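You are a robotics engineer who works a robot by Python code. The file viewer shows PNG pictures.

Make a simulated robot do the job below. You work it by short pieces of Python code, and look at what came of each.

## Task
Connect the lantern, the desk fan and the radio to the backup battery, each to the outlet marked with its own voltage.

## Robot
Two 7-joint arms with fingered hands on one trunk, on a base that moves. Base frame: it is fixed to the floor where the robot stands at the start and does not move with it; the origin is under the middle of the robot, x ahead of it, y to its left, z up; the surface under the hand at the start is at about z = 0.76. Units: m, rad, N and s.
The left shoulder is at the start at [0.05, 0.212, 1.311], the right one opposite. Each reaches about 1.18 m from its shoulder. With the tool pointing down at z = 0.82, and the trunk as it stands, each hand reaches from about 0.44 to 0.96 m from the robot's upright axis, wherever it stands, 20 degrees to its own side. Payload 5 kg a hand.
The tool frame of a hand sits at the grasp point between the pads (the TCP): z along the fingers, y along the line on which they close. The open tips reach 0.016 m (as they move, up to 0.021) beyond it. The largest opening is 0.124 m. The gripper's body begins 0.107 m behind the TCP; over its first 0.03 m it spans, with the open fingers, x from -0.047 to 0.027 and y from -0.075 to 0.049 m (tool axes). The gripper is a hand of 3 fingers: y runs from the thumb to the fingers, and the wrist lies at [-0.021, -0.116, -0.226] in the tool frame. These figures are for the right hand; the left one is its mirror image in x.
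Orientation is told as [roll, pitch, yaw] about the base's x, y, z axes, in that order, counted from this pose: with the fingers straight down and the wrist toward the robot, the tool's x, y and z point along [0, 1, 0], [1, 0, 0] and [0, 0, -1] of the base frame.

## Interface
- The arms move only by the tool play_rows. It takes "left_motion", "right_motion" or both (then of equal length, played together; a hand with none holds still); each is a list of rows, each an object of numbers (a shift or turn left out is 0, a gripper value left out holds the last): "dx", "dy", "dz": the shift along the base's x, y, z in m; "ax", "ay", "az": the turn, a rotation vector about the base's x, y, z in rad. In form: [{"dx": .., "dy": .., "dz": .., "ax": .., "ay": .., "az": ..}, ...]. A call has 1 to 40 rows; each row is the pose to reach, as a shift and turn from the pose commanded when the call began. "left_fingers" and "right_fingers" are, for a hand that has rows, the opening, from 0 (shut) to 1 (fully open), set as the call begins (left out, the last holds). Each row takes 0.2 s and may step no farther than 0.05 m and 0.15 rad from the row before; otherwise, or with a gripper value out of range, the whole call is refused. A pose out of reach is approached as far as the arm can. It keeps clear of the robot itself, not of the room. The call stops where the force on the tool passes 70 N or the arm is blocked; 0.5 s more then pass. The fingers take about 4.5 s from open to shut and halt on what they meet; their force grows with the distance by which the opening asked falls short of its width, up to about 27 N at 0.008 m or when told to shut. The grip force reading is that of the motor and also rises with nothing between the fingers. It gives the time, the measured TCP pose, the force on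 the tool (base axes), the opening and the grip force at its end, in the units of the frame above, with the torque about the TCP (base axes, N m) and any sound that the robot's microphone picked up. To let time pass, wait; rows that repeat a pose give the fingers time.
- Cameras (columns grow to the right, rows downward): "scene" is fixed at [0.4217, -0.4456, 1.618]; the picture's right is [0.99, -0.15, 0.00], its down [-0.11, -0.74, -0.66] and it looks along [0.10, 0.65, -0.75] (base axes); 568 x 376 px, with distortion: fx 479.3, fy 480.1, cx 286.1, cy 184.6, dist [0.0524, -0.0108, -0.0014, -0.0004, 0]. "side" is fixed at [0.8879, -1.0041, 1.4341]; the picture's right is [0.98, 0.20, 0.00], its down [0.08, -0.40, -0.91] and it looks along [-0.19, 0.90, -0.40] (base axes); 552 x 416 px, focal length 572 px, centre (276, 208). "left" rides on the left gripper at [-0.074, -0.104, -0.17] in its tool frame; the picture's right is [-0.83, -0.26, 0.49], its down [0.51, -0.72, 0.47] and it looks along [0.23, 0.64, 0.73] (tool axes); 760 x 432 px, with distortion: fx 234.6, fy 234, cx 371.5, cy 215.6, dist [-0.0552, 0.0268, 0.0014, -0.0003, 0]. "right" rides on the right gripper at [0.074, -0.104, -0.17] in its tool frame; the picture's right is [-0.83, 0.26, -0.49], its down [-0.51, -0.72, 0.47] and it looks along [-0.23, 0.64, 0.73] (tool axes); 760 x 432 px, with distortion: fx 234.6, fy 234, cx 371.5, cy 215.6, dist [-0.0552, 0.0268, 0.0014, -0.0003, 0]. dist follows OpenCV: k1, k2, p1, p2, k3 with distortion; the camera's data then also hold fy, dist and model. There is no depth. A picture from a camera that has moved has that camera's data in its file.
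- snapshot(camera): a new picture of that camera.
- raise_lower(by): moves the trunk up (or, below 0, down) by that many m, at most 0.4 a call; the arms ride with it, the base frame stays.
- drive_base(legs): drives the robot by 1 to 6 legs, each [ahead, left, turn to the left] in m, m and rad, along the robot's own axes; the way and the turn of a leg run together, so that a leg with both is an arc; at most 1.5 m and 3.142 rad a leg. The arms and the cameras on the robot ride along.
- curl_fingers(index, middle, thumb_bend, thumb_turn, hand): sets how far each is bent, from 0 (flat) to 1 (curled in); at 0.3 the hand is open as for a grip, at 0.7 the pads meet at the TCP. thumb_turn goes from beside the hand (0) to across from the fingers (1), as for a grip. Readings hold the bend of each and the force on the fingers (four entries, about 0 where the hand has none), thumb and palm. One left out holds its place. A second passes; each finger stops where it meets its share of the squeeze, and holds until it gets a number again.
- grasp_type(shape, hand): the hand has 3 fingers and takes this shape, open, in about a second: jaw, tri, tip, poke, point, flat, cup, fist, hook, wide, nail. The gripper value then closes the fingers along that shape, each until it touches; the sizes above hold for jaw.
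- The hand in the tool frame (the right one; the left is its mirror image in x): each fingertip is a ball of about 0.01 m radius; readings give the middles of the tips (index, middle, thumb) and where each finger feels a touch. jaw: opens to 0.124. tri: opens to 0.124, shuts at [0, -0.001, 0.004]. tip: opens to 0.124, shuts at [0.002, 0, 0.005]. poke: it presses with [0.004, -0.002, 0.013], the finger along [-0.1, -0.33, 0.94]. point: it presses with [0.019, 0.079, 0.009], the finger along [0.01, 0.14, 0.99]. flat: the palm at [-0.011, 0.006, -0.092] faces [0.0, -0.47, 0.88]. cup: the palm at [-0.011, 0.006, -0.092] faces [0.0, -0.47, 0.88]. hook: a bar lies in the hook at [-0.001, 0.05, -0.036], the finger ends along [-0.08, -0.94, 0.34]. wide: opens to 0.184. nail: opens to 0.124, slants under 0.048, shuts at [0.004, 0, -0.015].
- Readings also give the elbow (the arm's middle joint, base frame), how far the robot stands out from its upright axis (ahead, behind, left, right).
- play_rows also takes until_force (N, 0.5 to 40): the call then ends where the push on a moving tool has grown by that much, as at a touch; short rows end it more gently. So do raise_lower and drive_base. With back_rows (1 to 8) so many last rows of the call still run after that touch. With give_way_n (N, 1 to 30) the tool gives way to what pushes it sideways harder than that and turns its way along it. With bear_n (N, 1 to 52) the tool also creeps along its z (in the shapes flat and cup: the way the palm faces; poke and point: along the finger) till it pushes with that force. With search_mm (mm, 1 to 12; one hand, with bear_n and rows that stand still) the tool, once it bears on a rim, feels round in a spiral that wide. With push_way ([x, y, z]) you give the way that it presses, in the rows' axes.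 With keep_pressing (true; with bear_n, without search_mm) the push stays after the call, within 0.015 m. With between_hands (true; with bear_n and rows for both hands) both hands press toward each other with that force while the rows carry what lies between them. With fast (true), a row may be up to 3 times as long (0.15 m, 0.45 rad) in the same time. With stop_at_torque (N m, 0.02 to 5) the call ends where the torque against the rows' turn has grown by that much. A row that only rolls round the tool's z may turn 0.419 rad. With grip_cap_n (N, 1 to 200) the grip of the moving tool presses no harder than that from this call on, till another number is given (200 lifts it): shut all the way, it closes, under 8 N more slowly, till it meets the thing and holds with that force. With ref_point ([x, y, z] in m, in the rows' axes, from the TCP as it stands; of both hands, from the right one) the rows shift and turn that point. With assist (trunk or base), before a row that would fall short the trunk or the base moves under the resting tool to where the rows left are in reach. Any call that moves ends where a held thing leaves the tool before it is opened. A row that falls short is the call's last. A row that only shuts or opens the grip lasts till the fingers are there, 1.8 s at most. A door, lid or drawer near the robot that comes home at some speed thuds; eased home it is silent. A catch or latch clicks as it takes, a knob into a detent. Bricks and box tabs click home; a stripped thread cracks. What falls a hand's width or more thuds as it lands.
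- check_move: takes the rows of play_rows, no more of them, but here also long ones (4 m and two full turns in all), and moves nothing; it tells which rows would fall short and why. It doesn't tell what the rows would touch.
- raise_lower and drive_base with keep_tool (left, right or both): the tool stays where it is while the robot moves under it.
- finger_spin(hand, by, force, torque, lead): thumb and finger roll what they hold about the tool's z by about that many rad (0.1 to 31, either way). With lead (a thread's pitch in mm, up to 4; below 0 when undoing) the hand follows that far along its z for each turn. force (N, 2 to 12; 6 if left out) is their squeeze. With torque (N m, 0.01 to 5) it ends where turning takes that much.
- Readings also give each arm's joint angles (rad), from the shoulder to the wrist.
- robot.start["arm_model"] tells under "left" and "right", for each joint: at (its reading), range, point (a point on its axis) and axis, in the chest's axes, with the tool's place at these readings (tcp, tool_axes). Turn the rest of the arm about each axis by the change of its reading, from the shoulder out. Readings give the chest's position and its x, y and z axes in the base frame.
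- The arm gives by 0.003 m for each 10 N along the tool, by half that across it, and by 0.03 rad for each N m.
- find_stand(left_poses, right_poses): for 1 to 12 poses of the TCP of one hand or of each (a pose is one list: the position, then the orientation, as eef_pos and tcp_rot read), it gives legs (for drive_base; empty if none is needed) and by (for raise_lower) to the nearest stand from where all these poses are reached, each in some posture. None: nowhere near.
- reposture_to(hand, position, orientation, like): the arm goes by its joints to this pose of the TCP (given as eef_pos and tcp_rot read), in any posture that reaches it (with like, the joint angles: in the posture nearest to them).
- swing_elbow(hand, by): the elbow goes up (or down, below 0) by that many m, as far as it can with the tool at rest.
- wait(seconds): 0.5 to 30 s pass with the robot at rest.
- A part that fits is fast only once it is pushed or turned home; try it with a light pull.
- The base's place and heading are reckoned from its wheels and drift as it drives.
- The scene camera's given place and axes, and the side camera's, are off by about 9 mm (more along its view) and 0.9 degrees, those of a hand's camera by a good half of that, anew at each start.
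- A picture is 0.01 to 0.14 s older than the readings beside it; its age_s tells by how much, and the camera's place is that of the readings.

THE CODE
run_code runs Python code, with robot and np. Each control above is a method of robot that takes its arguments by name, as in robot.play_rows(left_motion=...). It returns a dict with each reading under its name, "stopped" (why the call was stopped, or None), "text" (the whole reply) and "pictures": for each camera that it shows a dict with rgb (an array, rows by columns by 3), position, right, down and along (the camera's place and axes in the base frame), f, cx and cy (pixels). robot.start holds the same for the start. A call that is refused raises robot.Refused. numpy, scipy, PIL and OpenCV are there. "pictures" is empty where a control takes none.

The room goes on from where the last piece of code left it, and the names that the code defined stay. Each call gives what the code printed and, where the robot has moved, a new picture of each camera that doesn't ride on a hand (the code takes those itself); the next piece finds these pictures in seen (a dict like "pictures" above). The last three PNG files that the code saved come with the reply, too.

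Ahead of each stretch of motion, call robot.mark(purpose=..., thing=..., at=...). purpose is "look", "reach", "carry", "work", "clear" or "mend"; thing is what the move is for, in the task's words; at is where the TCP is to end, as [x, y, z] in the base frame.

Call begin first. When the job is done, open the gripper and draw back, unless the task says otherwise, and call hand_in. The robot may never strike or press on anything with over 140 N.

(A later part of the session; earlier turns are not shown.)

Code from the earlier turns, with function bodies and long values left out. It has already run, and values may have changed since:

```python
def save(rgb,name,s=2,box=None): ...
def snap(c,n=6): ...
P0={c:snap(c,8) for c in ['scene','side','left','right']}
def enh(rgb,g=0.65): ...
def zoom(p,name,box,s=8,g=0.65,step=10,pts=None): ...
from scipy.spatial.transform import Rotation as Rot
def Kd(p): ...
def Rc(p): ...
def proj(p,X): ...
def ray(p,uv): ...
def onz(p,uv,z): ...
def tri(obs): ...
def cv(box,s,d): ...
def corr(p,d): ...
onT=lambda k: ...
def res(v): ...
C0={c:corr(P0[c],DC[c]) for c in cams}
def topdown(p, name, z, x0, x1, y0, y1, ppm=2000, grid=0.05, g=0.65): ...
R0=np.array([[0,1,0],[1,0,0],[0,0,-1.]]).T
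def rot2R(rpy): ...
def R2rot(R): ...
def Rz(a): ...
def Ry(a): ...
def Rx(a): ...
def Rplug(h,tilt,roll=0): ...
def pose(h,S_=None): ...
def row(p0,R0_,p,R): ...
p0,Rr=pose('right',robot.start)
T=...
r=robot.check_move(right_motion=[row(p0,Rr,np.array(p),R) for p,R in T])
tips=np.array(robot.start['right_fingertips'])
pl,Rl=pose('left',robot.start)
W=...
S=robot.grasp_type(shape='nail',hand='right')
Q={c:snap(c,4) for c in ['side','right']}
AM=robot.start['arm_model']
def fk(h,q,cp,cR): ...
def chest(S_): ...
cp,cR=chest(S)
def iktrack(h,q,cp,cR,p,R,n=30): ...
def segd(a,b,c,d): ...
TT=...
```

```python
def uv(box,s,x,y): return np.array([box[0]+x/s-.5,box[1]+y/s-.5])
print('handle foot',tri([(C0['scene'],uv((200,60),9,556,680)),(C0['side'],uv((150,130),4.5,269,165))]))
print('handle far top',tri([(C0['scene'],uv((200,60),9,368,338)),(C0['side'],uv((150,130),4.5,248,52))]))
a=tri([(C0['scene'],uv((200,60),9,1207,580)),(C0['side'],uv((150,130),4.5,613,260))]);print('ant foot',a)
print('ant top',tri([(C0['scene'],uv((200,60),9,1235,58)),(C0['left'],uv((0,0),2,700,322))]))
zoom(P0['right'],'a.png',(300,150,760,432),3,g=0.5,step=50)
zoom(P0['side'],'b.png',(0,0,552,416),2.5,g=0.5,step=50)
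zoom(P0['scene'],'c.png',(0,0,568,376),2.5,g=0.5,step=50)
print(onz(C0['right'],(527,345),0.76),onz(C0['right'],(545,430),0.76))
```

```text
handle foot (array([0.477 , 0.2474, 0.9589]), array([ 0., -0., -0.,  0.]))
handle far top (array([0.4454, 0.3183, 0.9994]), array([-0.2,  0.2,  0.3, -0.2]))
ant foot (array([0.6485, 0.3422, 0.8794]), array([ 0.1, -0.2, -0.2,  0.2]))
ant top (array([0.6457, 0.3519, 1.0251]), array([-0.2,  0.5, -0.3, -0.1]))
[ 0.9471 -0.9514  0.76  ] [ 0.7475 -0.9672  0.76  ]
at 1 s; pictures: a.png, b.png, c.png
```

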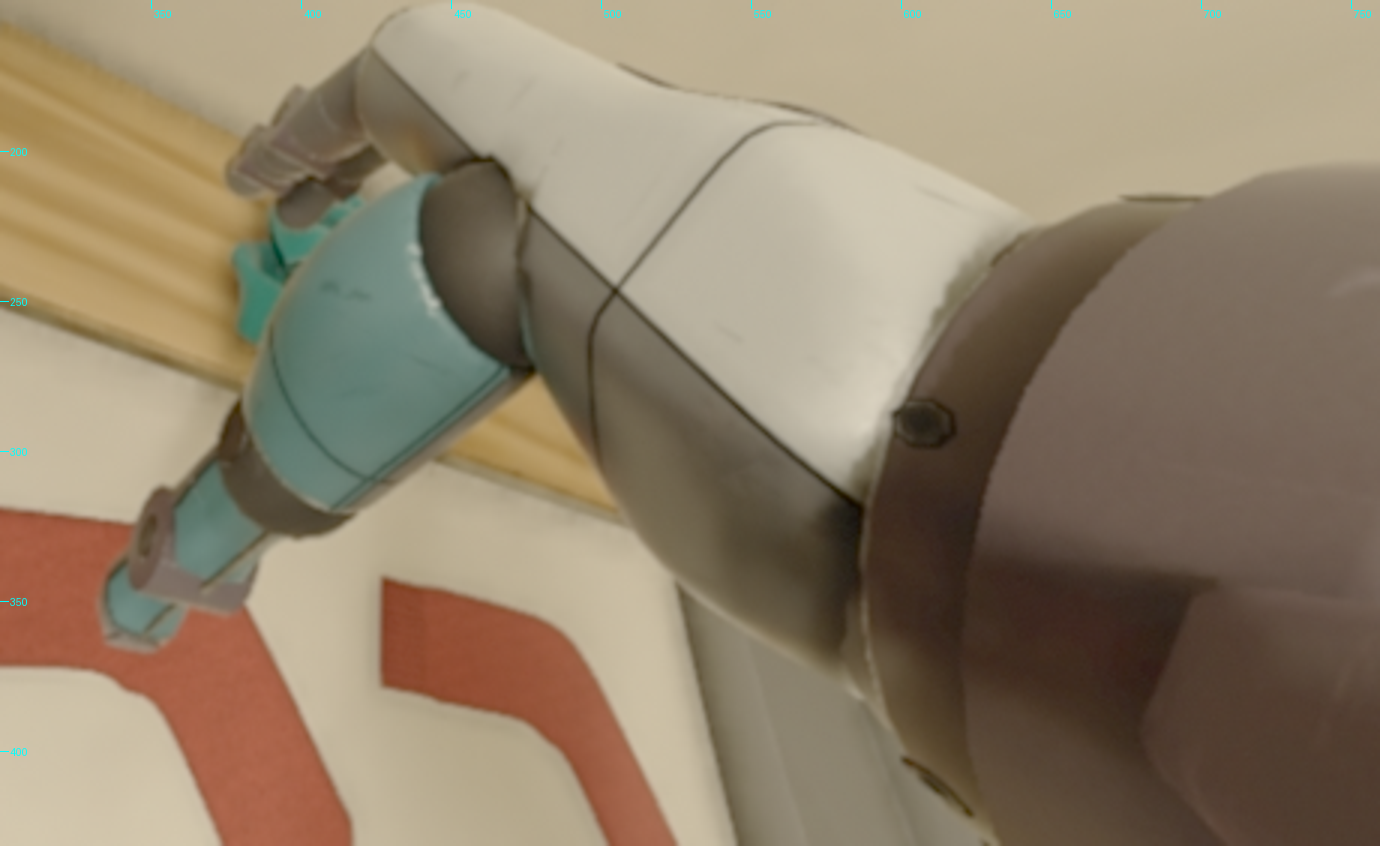

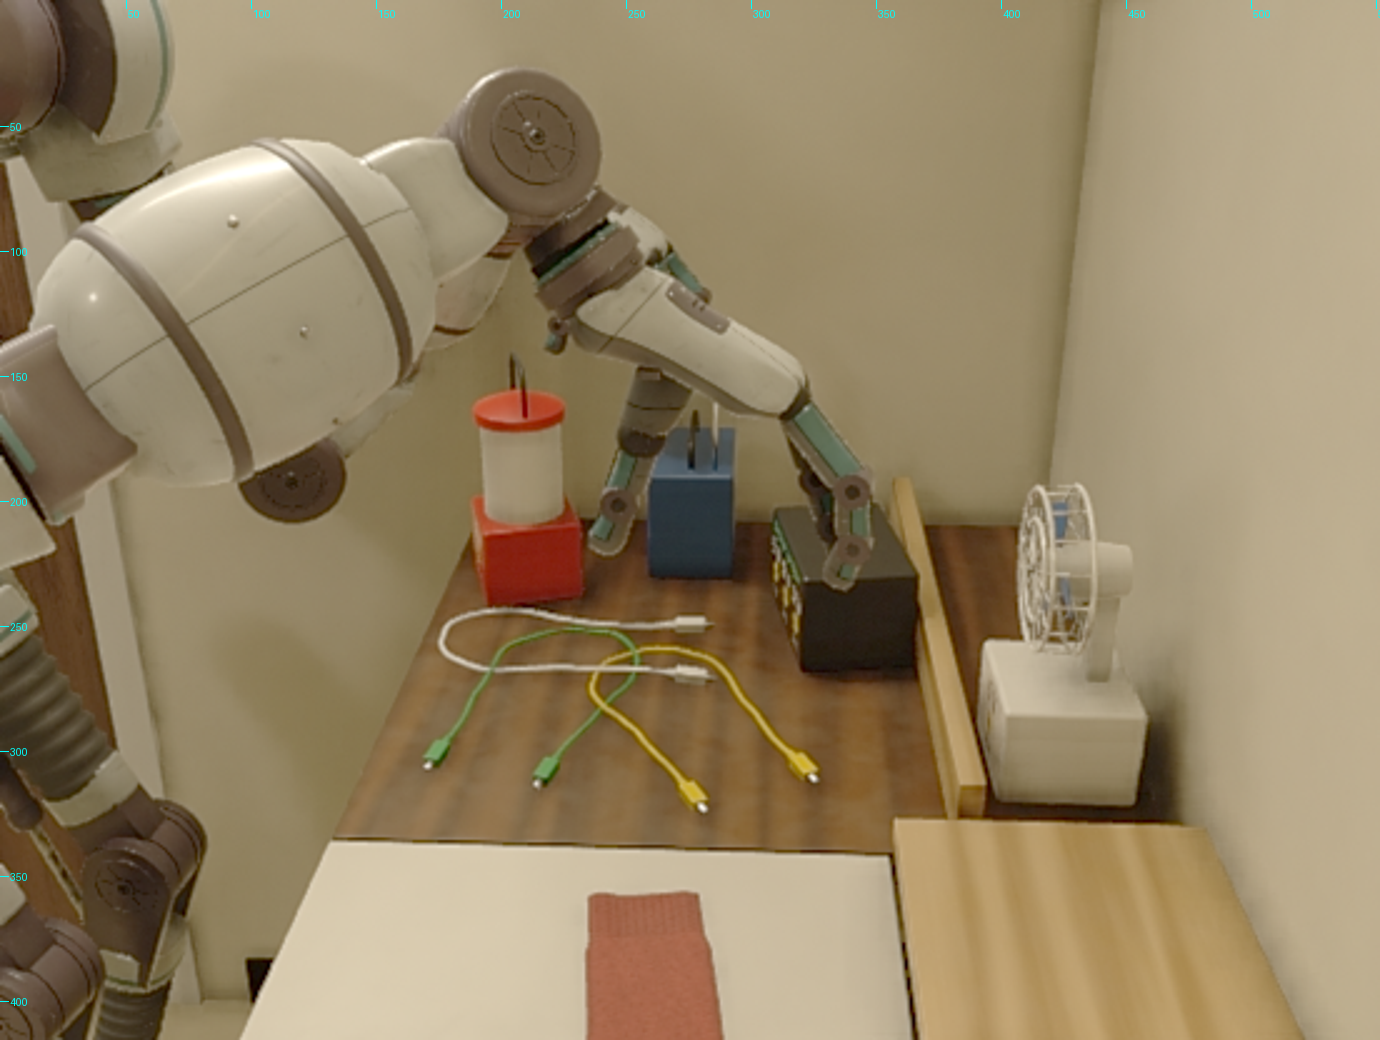

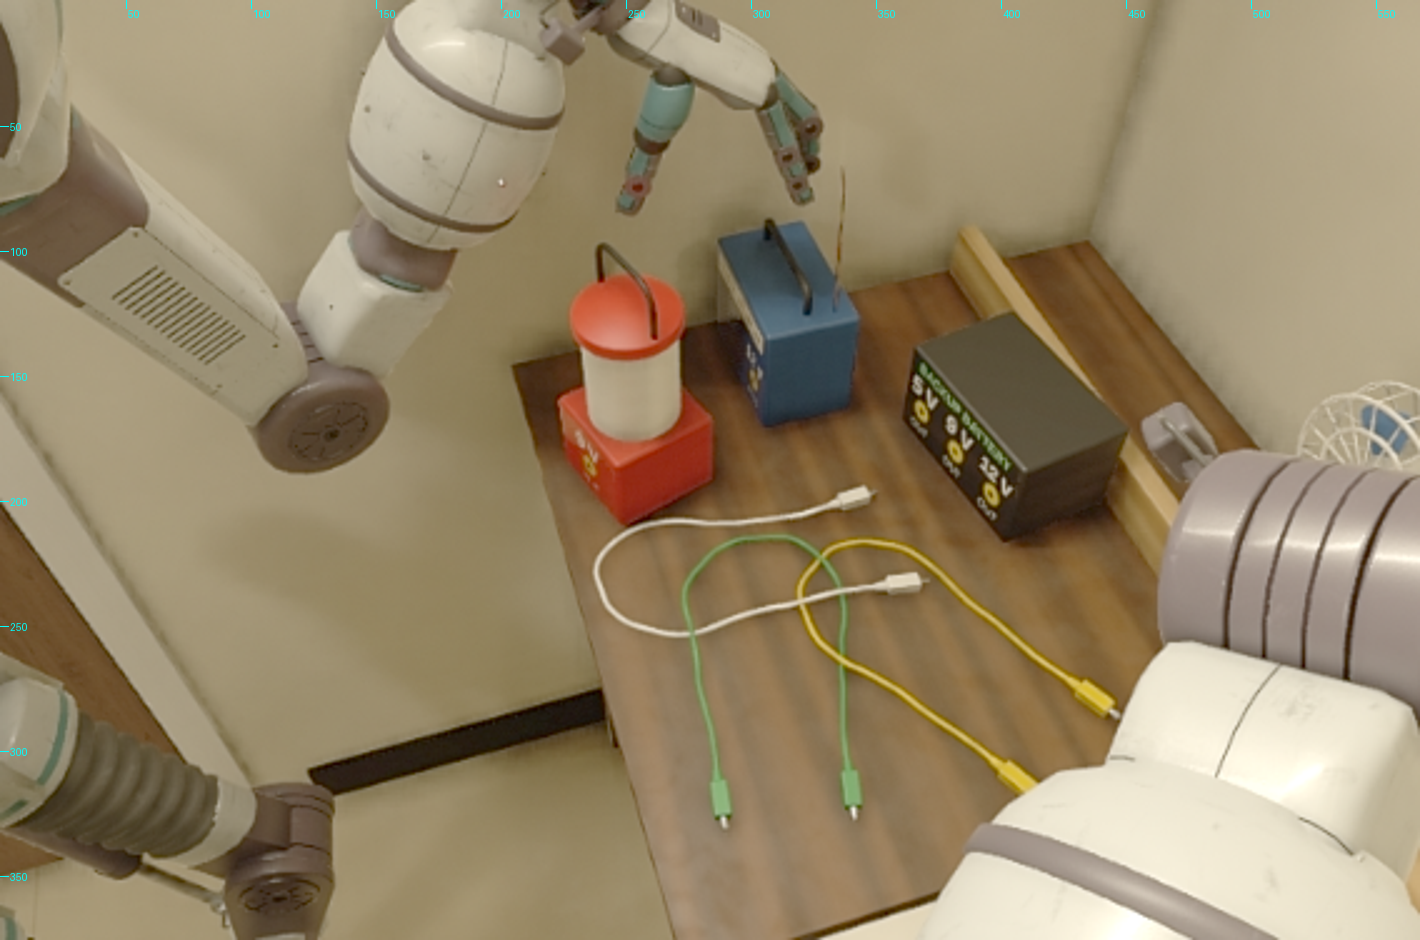

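```python
from scipy.interpolate import PchipInterpolator
def path(p0,R0_,wps,v=0.035,w=0.12,n=None,ease=True):
    Ps=np.array([p0]+[np.array(a[0],float) for a in wps])
    Rv=np.array([np.zeros(3)]+[Rot.from_matrix(a[1]@R0_.T).as_rotvec() for a in wps])
    d=np.maximum(np.linalg.norm(np.diff(Ps,axis=0),axis=1)/v,np.linalg.norm(np.diff(Rv,axis=0),axis=1)/w)+1e-6
    s=np.r_[0,np.cumsum(d)]
    f=PchipInterpolator(s,np.hstack([Ps-p0,Rv]))
    N=n or max(1,int(np.ceil(s[-1]+(1.6 if ease else 0))))
    wt=np.ones(N)
    if ease and N>=3:
        wt[0]=wt[-1]=0.4
        if N>=5: wt[1]=wt[-2]=0.8
    t=np.cumsum(wt)/wt.sum()*s[-1]
    return [dict(zip(['dx','dy','dz','ax','ay','az'],map(float,x))) for x in f(t)]
def show(h='left'):
    print('t',S['time'],'stop',S['stopped'],'pos',np.array(S[h+'_eef_pos']),'rot',np.array(S[h+'_tcp_rot']),'F',S[h+'_force'],'M',S[h+'_moment'],'open',S[h+'_opening'],'grip',S[h+'_finger_force'],S[h+'_finger forces'])
    print('   tips',np.array(S[h+'_fingertips']).tolist(),'q',np.array(S[h+'_joint angles']),'elbow',np.array(S[h+'_elbow']))
    for k in S:
        if k not in robot.start and k!='pictures': print('   ',k,':',S[k])
def go(wps,h='left',v=0.035,w=0.12,n=None,fingers=None,hold=0,ease=True,quiet=False,**kw):
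    global S
    p0,R0_=pose(h)
    rows=path(p0,R0_,wps,v,w,n,ease);rows+=[rows[-1]]*hold
    a={h+'_motion':rows}
    if fingers is not None: a[h+'_fingers']=fingers
    S=robot.play_rows(**a,**kw)
    if not quiet: show(h)
    return S
robot.mark(purpose='reach',thing='white cable plug',at=[0.57,0.09,1.06])
S=robot.grasp_type(shape='nail',hand='left')
pl,Rl=pose('left');pr,Rr=pose('right')
L=path(pl,Rl,[((0.537,0.372,1.045),Rz(8)@R0),((0.555,0.34,1.065),Rplug(-55,6))],n=9)
Rw=path(pr,Rr,[((0.53,-0.30,0.96),Rz(20)@R0)],n=9)
print(robot.check_move(left_motion=L,right_motion=Rw)['text'])
S=robot.play_rows(left_motion=L,right_motion=Rw,left_fingers=0.028/0.124)
show();show('right')
S=robot.drive_base(legs=[[0,-0.25,0]])
print(S['text'])
```

```text
every row is in reach
left fingertips at the last pose, as now bent (base frame): [[0.611, 0.377, 1.061], [0.541, 0.353, 1.115], [0.496, 0.298, 1.063]]
right fingertips at the last pose, as now bent (base frame): [[0.592, -0.276, 0.955], [0.531, -0.314, 1.016], [0.462, -0.325, 0.957]]
t 2.9 stop stopped in row 3 (left hand): the arm was blocked (forearm on something outside); the commanded pose is now the measured one pos [0.5379 0.374  1.0162] rot [0.002 0.006 0.048] F [0.2, -0.1, -0.5] M [-0.02, -0.01, -0.01] open 0.0681 grip 0.1 [0.0, 0.1, 0.0, 0.0, 0.0, 0.0]
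   tips [[-0.0007, 0.039, -0.0034], [0.0138, -0.0039, -0.0559], [-0.0003, -0.0477, 0.0033]] q [ 0.552  0.307  0.346  2.368  0.421 -1.984  0.014] elbow [0.1751 0.3702 0.8731]
    left joints allow a turn about the tool's z of : [4.014, -0.349]
    right joints allow a turn about the tool's z of : [5.411, -0.524]
    the left forearm leant on something, up to 35 N : 
    stops so far : 1
    stopped in row 3 (left hand) : the arm was blocked (forearm on something outside); the commanded pose is now the measured one
t 2.9 stop stopped in row 3 (left hand): the arm was blocked (forearm on something outside); the commanded pose is now the measured one pos [ 0.734  -0.2395  1.0573] rot [-0.003  0.002  0.033] F [0.9, 0.6, -0.2] M [-0.02, 0.03, 0.0] open 0.1188 grip 0.2 [0.1, 0.0, 0.1, 0.0, 0.1, 0.0]
   tips [[0.0014, 0.067, 0.0045], [-0.013, -0.0044, -0.057], [0.0, -0.0732, 0.0012]] q [ 1.34   0.915 -0.894  1.967 -2.3    1.44  -2.325] elbow [ 0.3243 -0.5718  1.1574]
    left joints allow a turn about the tool's z of : [4.014, -0.349]
    right joints allow a turn about the tool's z of : [5.411, -0.524]
    the left forearm leant on something, up to 35 N : 
    stops so far : 1
    stopped in row 3 (left hand) : the arm was blocked (forearm on something outside); the commanded pose is now the measured one
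time: 5.5
left_eef_pos: [0.5363, 0.1166, 1.0189]
left_tcp_rot: [0.004, 0.003, 0.045]
left_force: [0.4, -0.8, -1.2]
left_moment: [0.01, -0.03, 0.01]
left_opening: 0.0286
left_finger_force: 0.1
left_shape: nail
left_bend: [0.71, 0.93, 0.5, 1.0]
left_finger forces: [0.0, 0.0, 0.0, 0.0, 0.0, 0.0]
left_fingertips: [[-0.0047, 0.0238, -0.0146], [0.0128, -0.0044, -0.0558], [-0.0027, -0.0251, -0.0173]]
left_joint angles: [0.552, 0.307, 0.346, 2.368, 0.421, -1.986, 0.014]
left_elbow: [0.1763, 0.1128, 0.8745]
right_eef_pos: [0.7316, -0.4969, 1.0592]
right_tcp_rot: [-0.003, -0.003, 0.028]
right_force: [-0.4, -0.8, 0.2]
right_moment: [0.04, -0.01, 0.04]
right_opening: 0.1188
right_finger_force: 0.1
right_shape: nail
right_bend: [0.32, 0.93, 0.3, 0.97]
right_finger forces: [0.0, 0.1, 0.1, 0.0, 0.0, 0.0]
right_fingertips: [[0.0014, 0.067, 0.0045], [-0.013, -0.0044, -0.057], [0.0, -0.0732, 0.0012]]
right_joint angles: [1.342, 0.915, -0.892, 1.969, -2.3, 1.442, -2.323]
right_elbow: [0.3228, -0.8259, 1.1594]
the left forearm leant on something, up to 7 N
trunk travel left (down, up): [-0.498, 0.066]
robot x, y, heading: [-0.0028, -0.2542, -0.002]
stands out: [0.812, 0.26, 0.46, 0.67]
chest position: [0.0304, -0.2549, 1.3174]
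chest axes: [[0.9404, -0.0034, -0.3401], [0.0042, 1.0, 0.0014], [0.3401, -0.0027, 0.9404]]
stops so far: 1
at 6 s; pictures: scene, side
```

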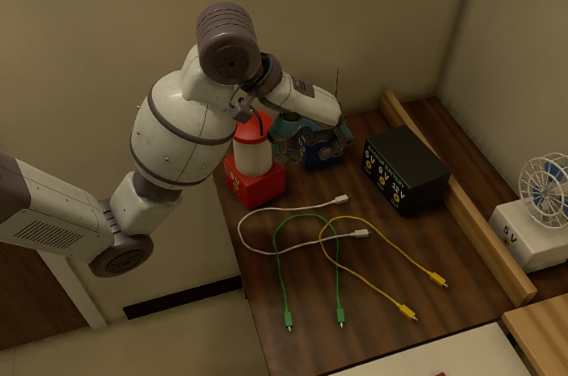

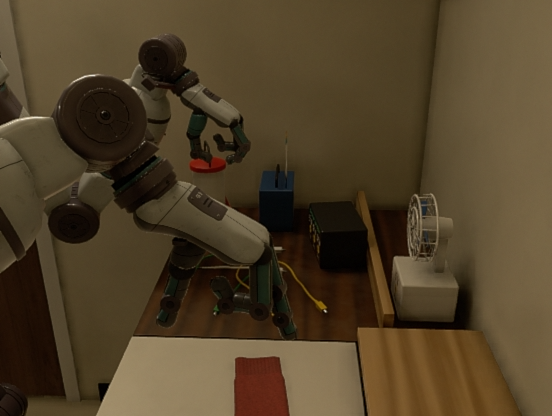

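```python
VIEWS=[]
def look(cams=('left','scene','side'),n=5):
    Q={c:snap(c,n) for c in cams};Q['S']={k:v for k,v in S.items() if k!='pictures'};VIEWS.append(Q);print('view',len(VIEWS)-1);return Q
Q=look(('left','scene','side','right'))
d=np.abs(Q['scene']['rgb']/Q['scene']['rgb'][200:330,250:400].mean()-P0['scene']['rgb']/P0['scene']['rgb'][200:330,250:400].mean())*150
zoom(dict(rgb=np.clip(d,0,255)),'a.png',(200,60,568,376),3,g=1,step=50)
zoom(Q['left'],'b.png',(0,0,760,432),2,step=50)
zoom(Q['side'],'c.png',(170,80,270,180),10)
```

```text
view 0
at 6 s; pictures: a.png, b.png, c.png
```

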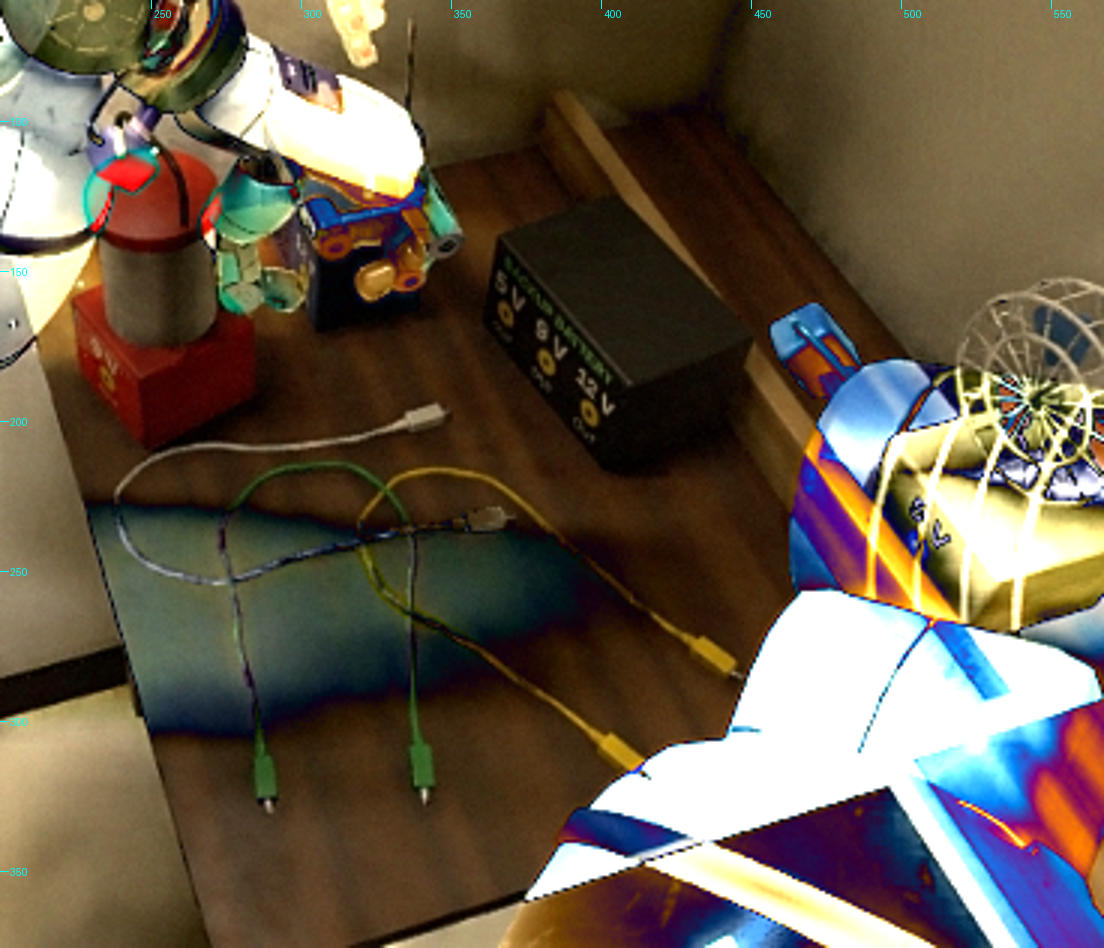

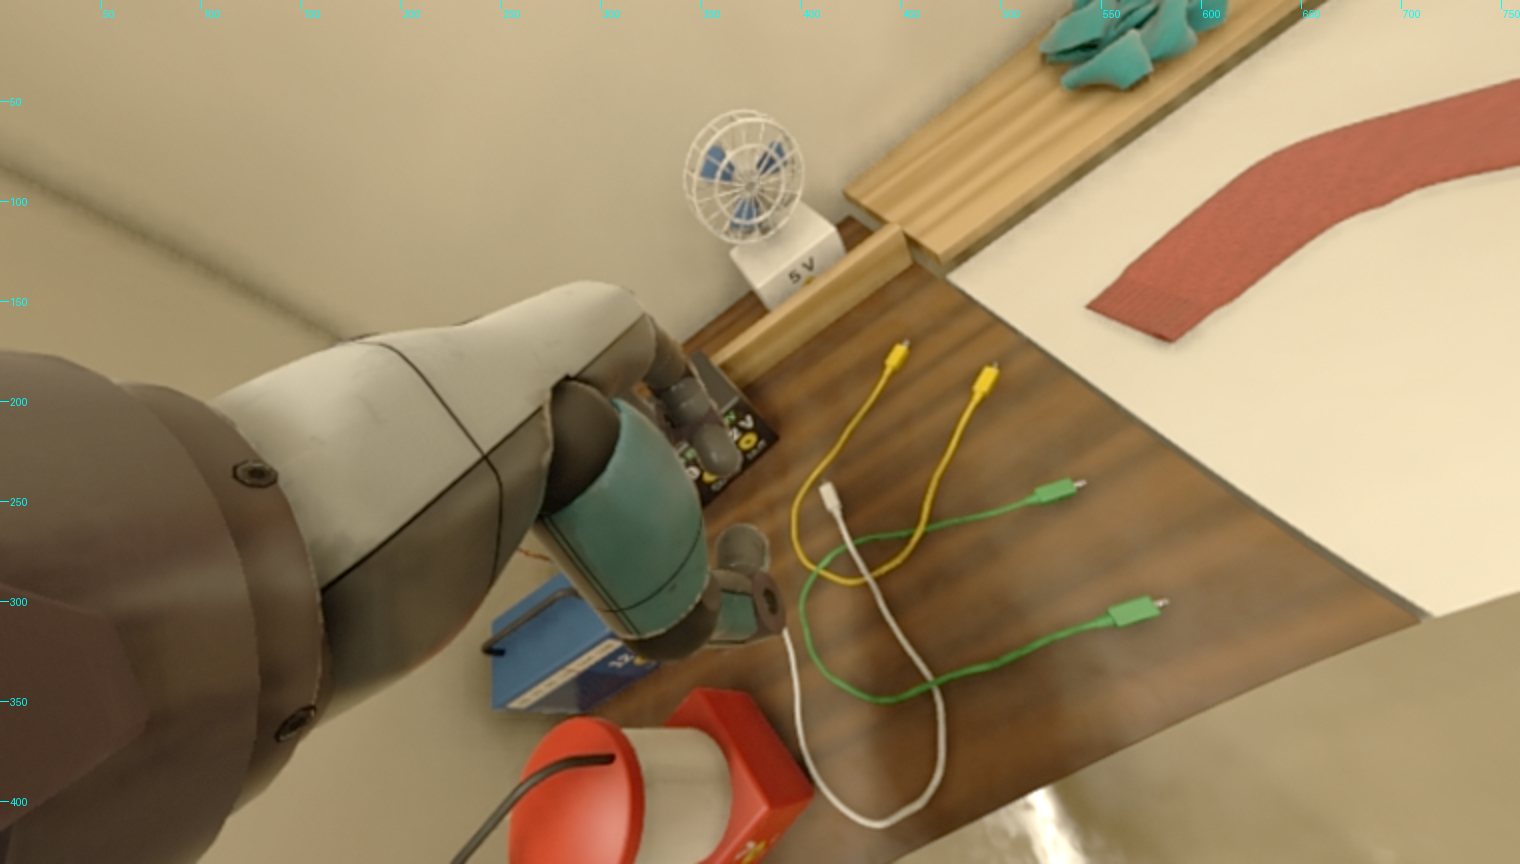

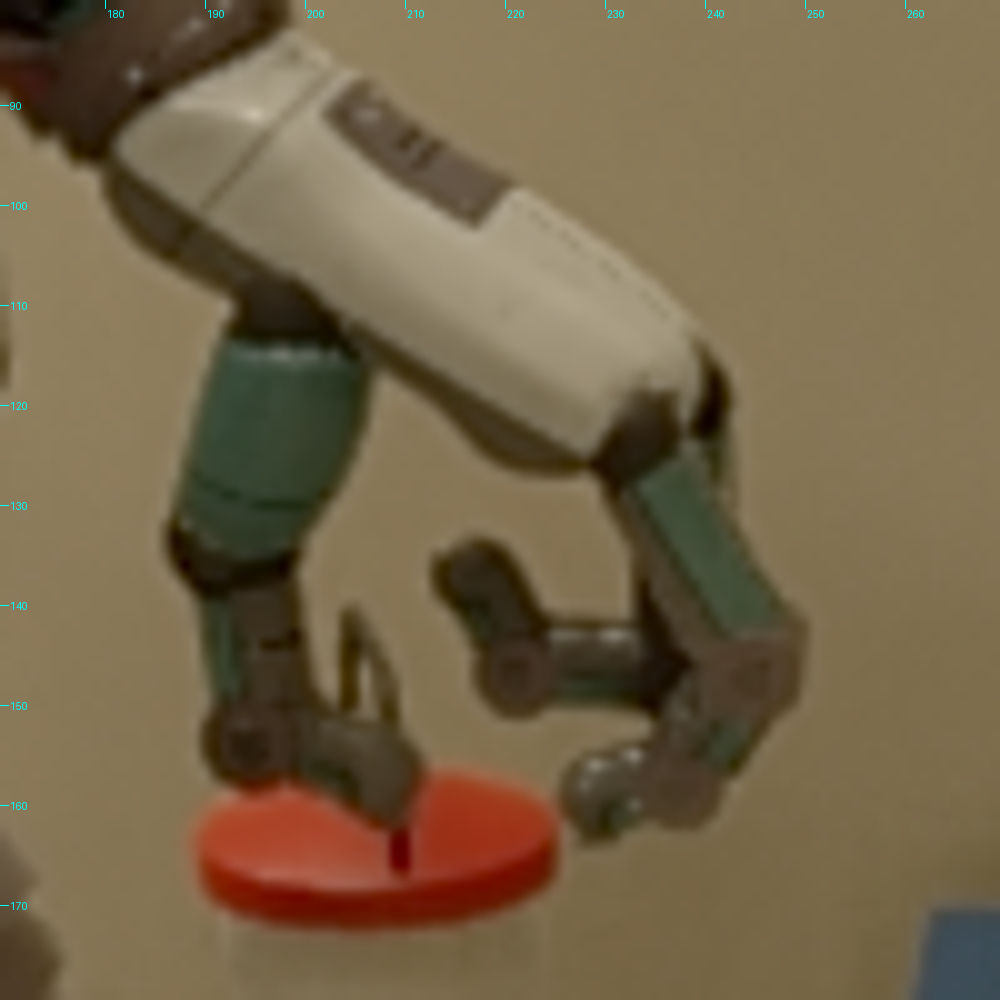

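```python
robot.mark(purpose='reach',thing='white cable plug',at=[0.655,0.121,0.82])
pl,Rl=pose('left');pr,Rr=pose('right')
L=path(pl,Rl,[((0.62,0.11,0.92),Rplug(-30,10)),((0.655,0.121,0.82),Rplug(0,15))],n=14)
Rw=path(pr,Rr,[((0.53,-0.55,0.96),Rz(20)@R0)],n=14)
c=robot.check_move(left_motion=L,right_motion=Rw)['text'];print(c)
if 'every row' in c:
    S=robot.play_rows(left_motion=L,right_motion=Rw)
    show();show('right')
    Q=look()
    zoom(Q['left'],'b.png',(0,0,760,432),2,step=50)
```

```text
every row is in reach
left fingertips at the last pose, as now bent (base frame): [[0.656, 0.146, 0.835], [0.628, 0.118, 0.87], [0.654, 0.097, 0.836]]
right fingertips at the last pose, as now bent (base frame): [[0.592, -0.524, 0.955], [0.53, -0.562, 1.017], [0.461, -0.573, 0.958]]
t 8.9 stop None pos [0.6524 0.1233 0.8182] rot [-0.259 -0.003  1.569] F [0.0, 0.2, -0.8] M [0.01, 0.02, 0.0] open 0.029 grip 0.0 [0.1, 0.1, 0.1, 0.0, 0.0, 0.1]
   tips [[-0.0047, 0.0238, -0.0146], [0.0128, -0.0044, -0.0558], [-0.0027, -0.0251, -0.0173]] q [ 0.525  0.098  0.028  1.894 -0.562 -1.768  1.426] elbow [0.1691 0.0073 0.8486]
    left joints allow a turn about the tool's z of : [5.411, -2.793]
    right joints allow a turn about the tool's z of : [1.222, -0.349]
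    stops so far : 1
t 8.9 stop None pos [ 0.5288 -0.5477  0.9587] rot [-0.003  0.005  0.346] F [-0.9, 0.5, 0.9] M [0.01, 0.02, 0.02] open 0.1188 grip 0.0 [0.1, 0.1, 0.0, 0.0, 0.0, 0.0]
   tips [[0.0014, 0.067, 0.0045], [-0.013, -0.0044, -0.057], [0.0, -0.0732, 0.0012]] q [ 0.983  1.396 -0.909  2.346 -2.258  0.958 -2.436] elbow [ 0.1313 -0.9322  1.2361]
    left joints allow a turn about the tool's z of : [5.411, -2.793]
    right joints allow a turn about the tool's z of : [1.222, -0.349]
    stops so far : 1
view 1
at 9 s; pictures: scene, side, b.png
```

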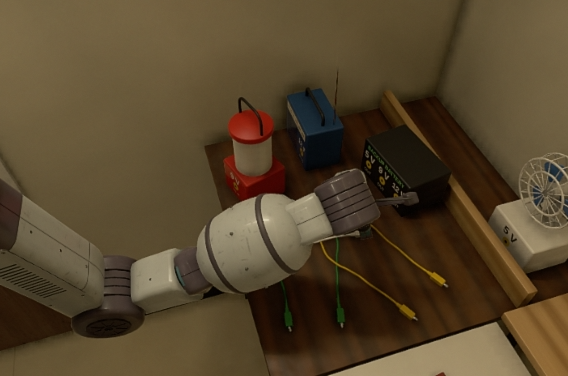

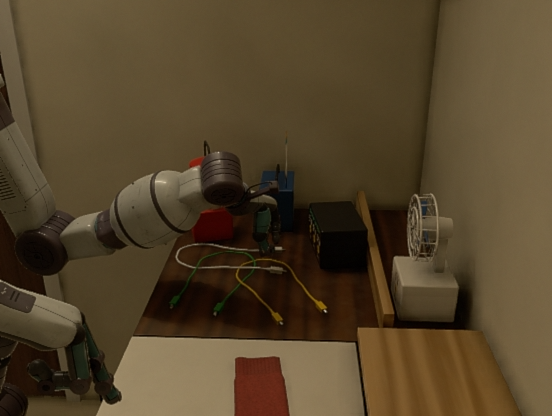

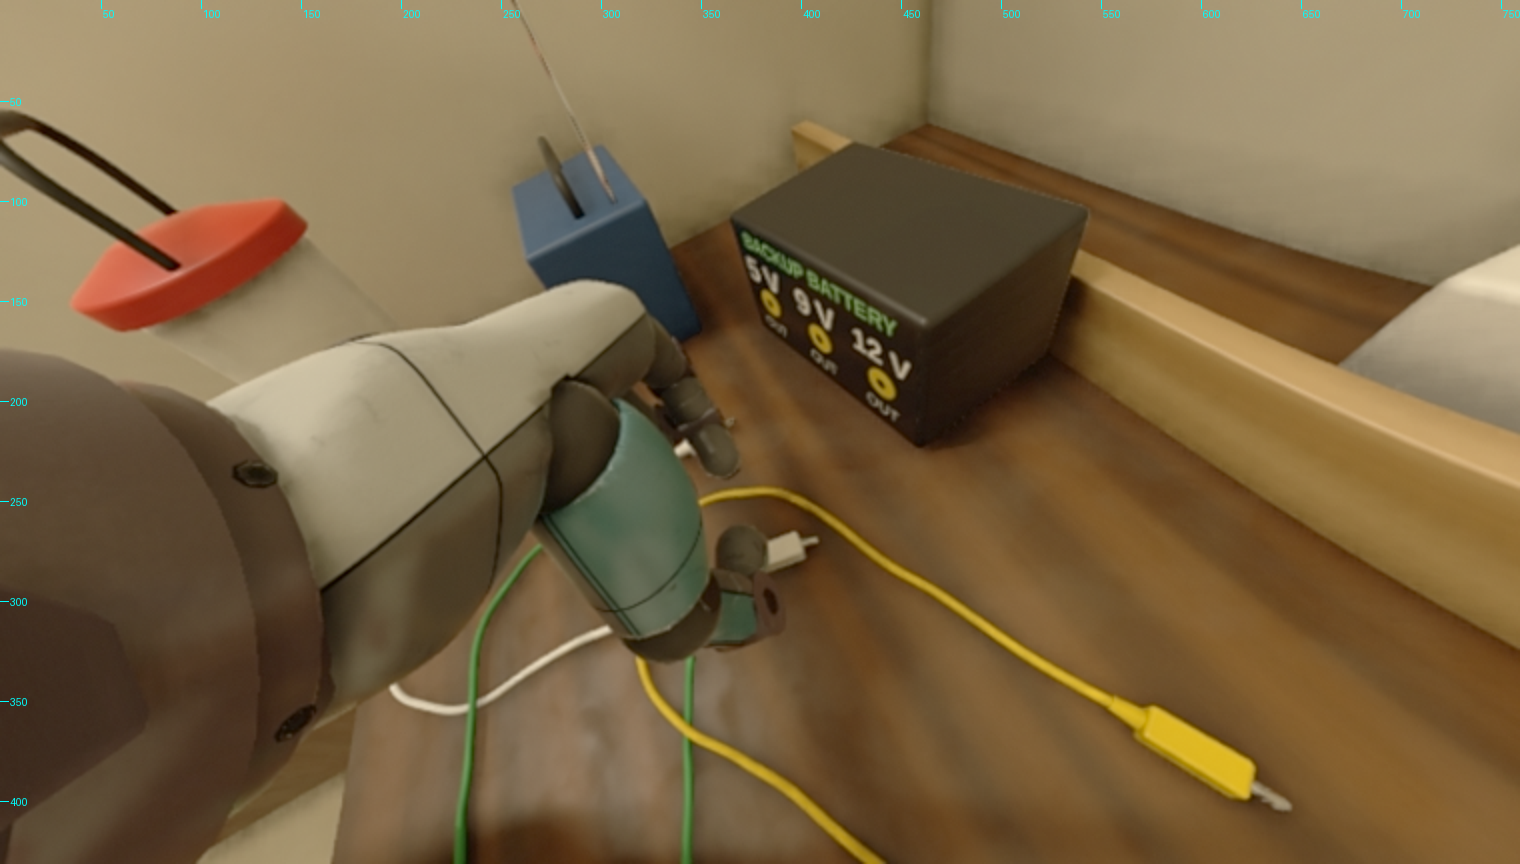

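```python
for i in range(3):
    r=robot.snapshot(camera='left');p=r['pictures']['left'];print(r['text'][:100],p['position'],p['along'],p['age_s'])
print(Q['left']['position'])
for V in [dict(left=P0['left'],S=robot.start)]+VIEWS:
    pt,Rt=pose('left',V['S']);print(Rt.T@(V['left']['position']-pt),(Rt.T@Rc(V['left'])).T.ravel())
zoom(VIEWS[1]['left'],'a.png',(245,50,555,290),5,step=20)
zoom(VIEWS[1]['left'],'b.png',(540,335,660,415),12)
zoom(VIEWS[0]['left'],'c.png',(330,80,600,432),4,step=20)
```

```text
taken [0.6817 0.0186 1.0002] [-0.0357  0.6442 -0.764 ] 0.031
taken [0.6817 0.0186 1.0002] [-0.0357  0.6442 -0.764 ] 0.031
taken [0.6817 0.0186 1.0002] [-0.0357  0.6442 -0.764 ] 0.031
[0.6817 0.0186 1.0002]
[-0.0734 -0.1025 -0.1702] [-0.8298 -0.2626  0.4923  0.5075 -0.7219  0.4704  0.2319  0.6403  0.7323]
[-0.0733 -0.1026 -0.1694] [-0.8296 -0.2628  0.4927  0.5088 -0.7192  0.4731  0.23    0.6431  0.7304]
[-0.0752 -0.1041 -0.1687] [-0.8304 -0.2608  0.4924  0.5067 -0.7211  0.4725  0.2318  0.6419  0.7309]
at 9 s; pictures: a.png, b.png, c.png
```

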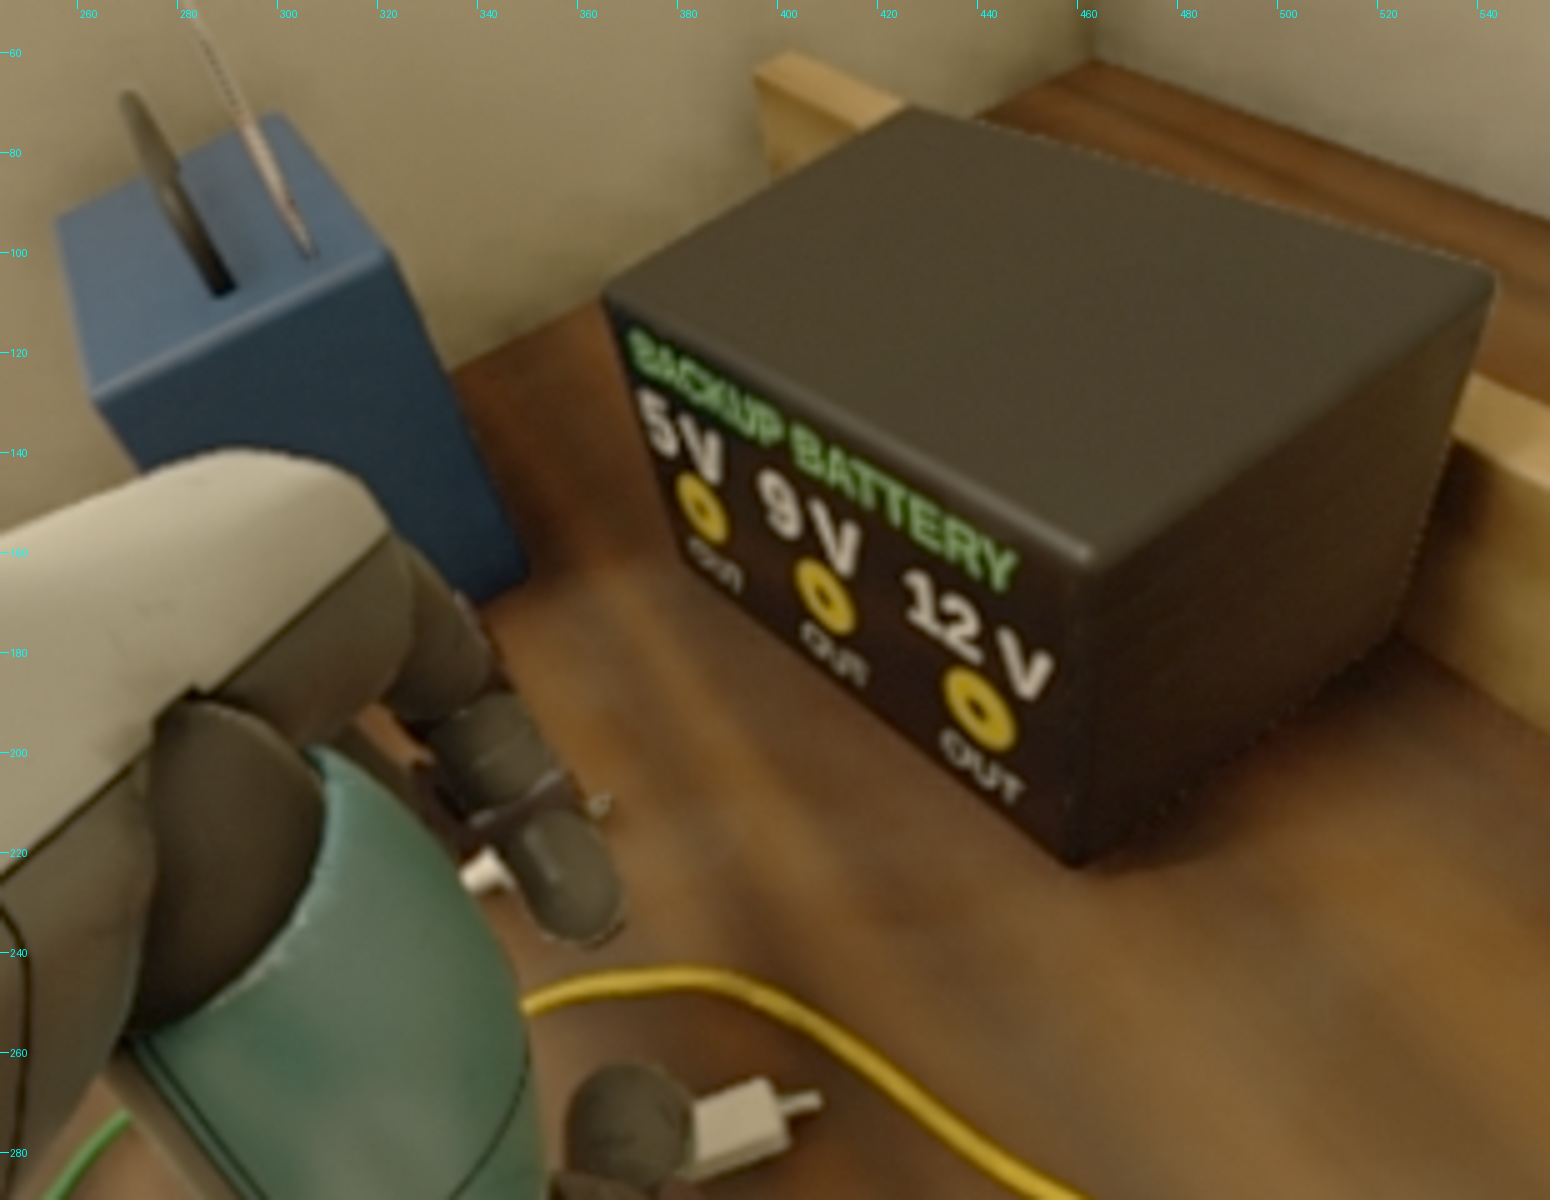

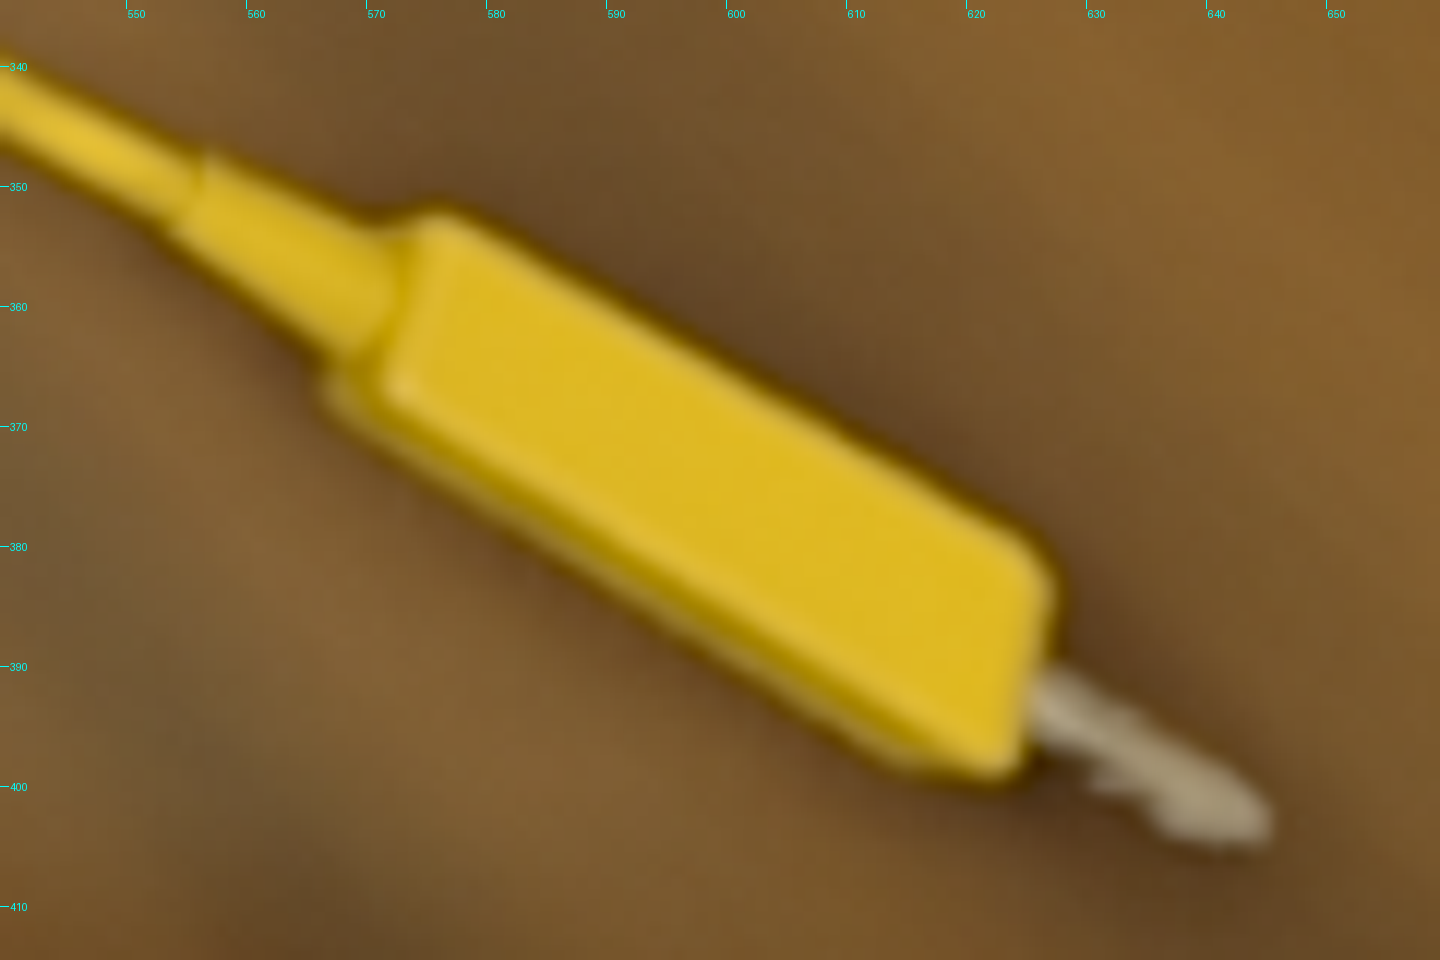

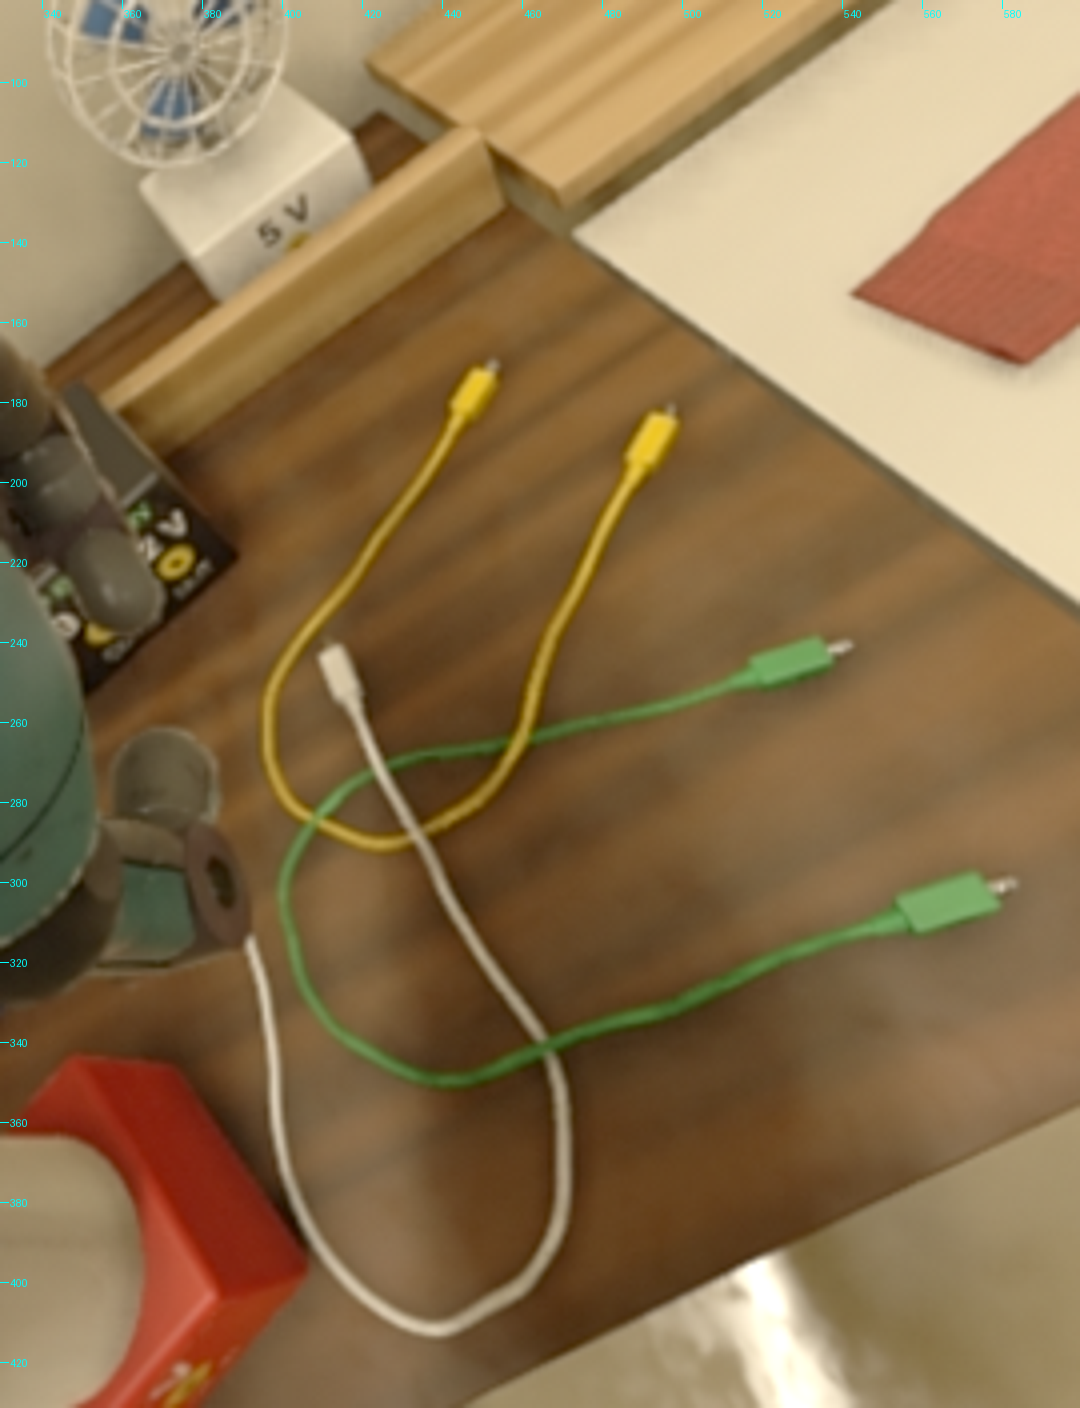

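```python
from scipy.spatial import ConvexHull
from scipy.ndimage import gaussian_filter
from matplotlib.path import Path as MPath
```

```text
Traceback (most recent call last):
  File "code14", line 4, in <module>
    from matplotlib.path import Path as MPath
ModuleNotFoundError: No module named 'matplotlib'
at 9 s; pictures: none, as the robot has not moved
```

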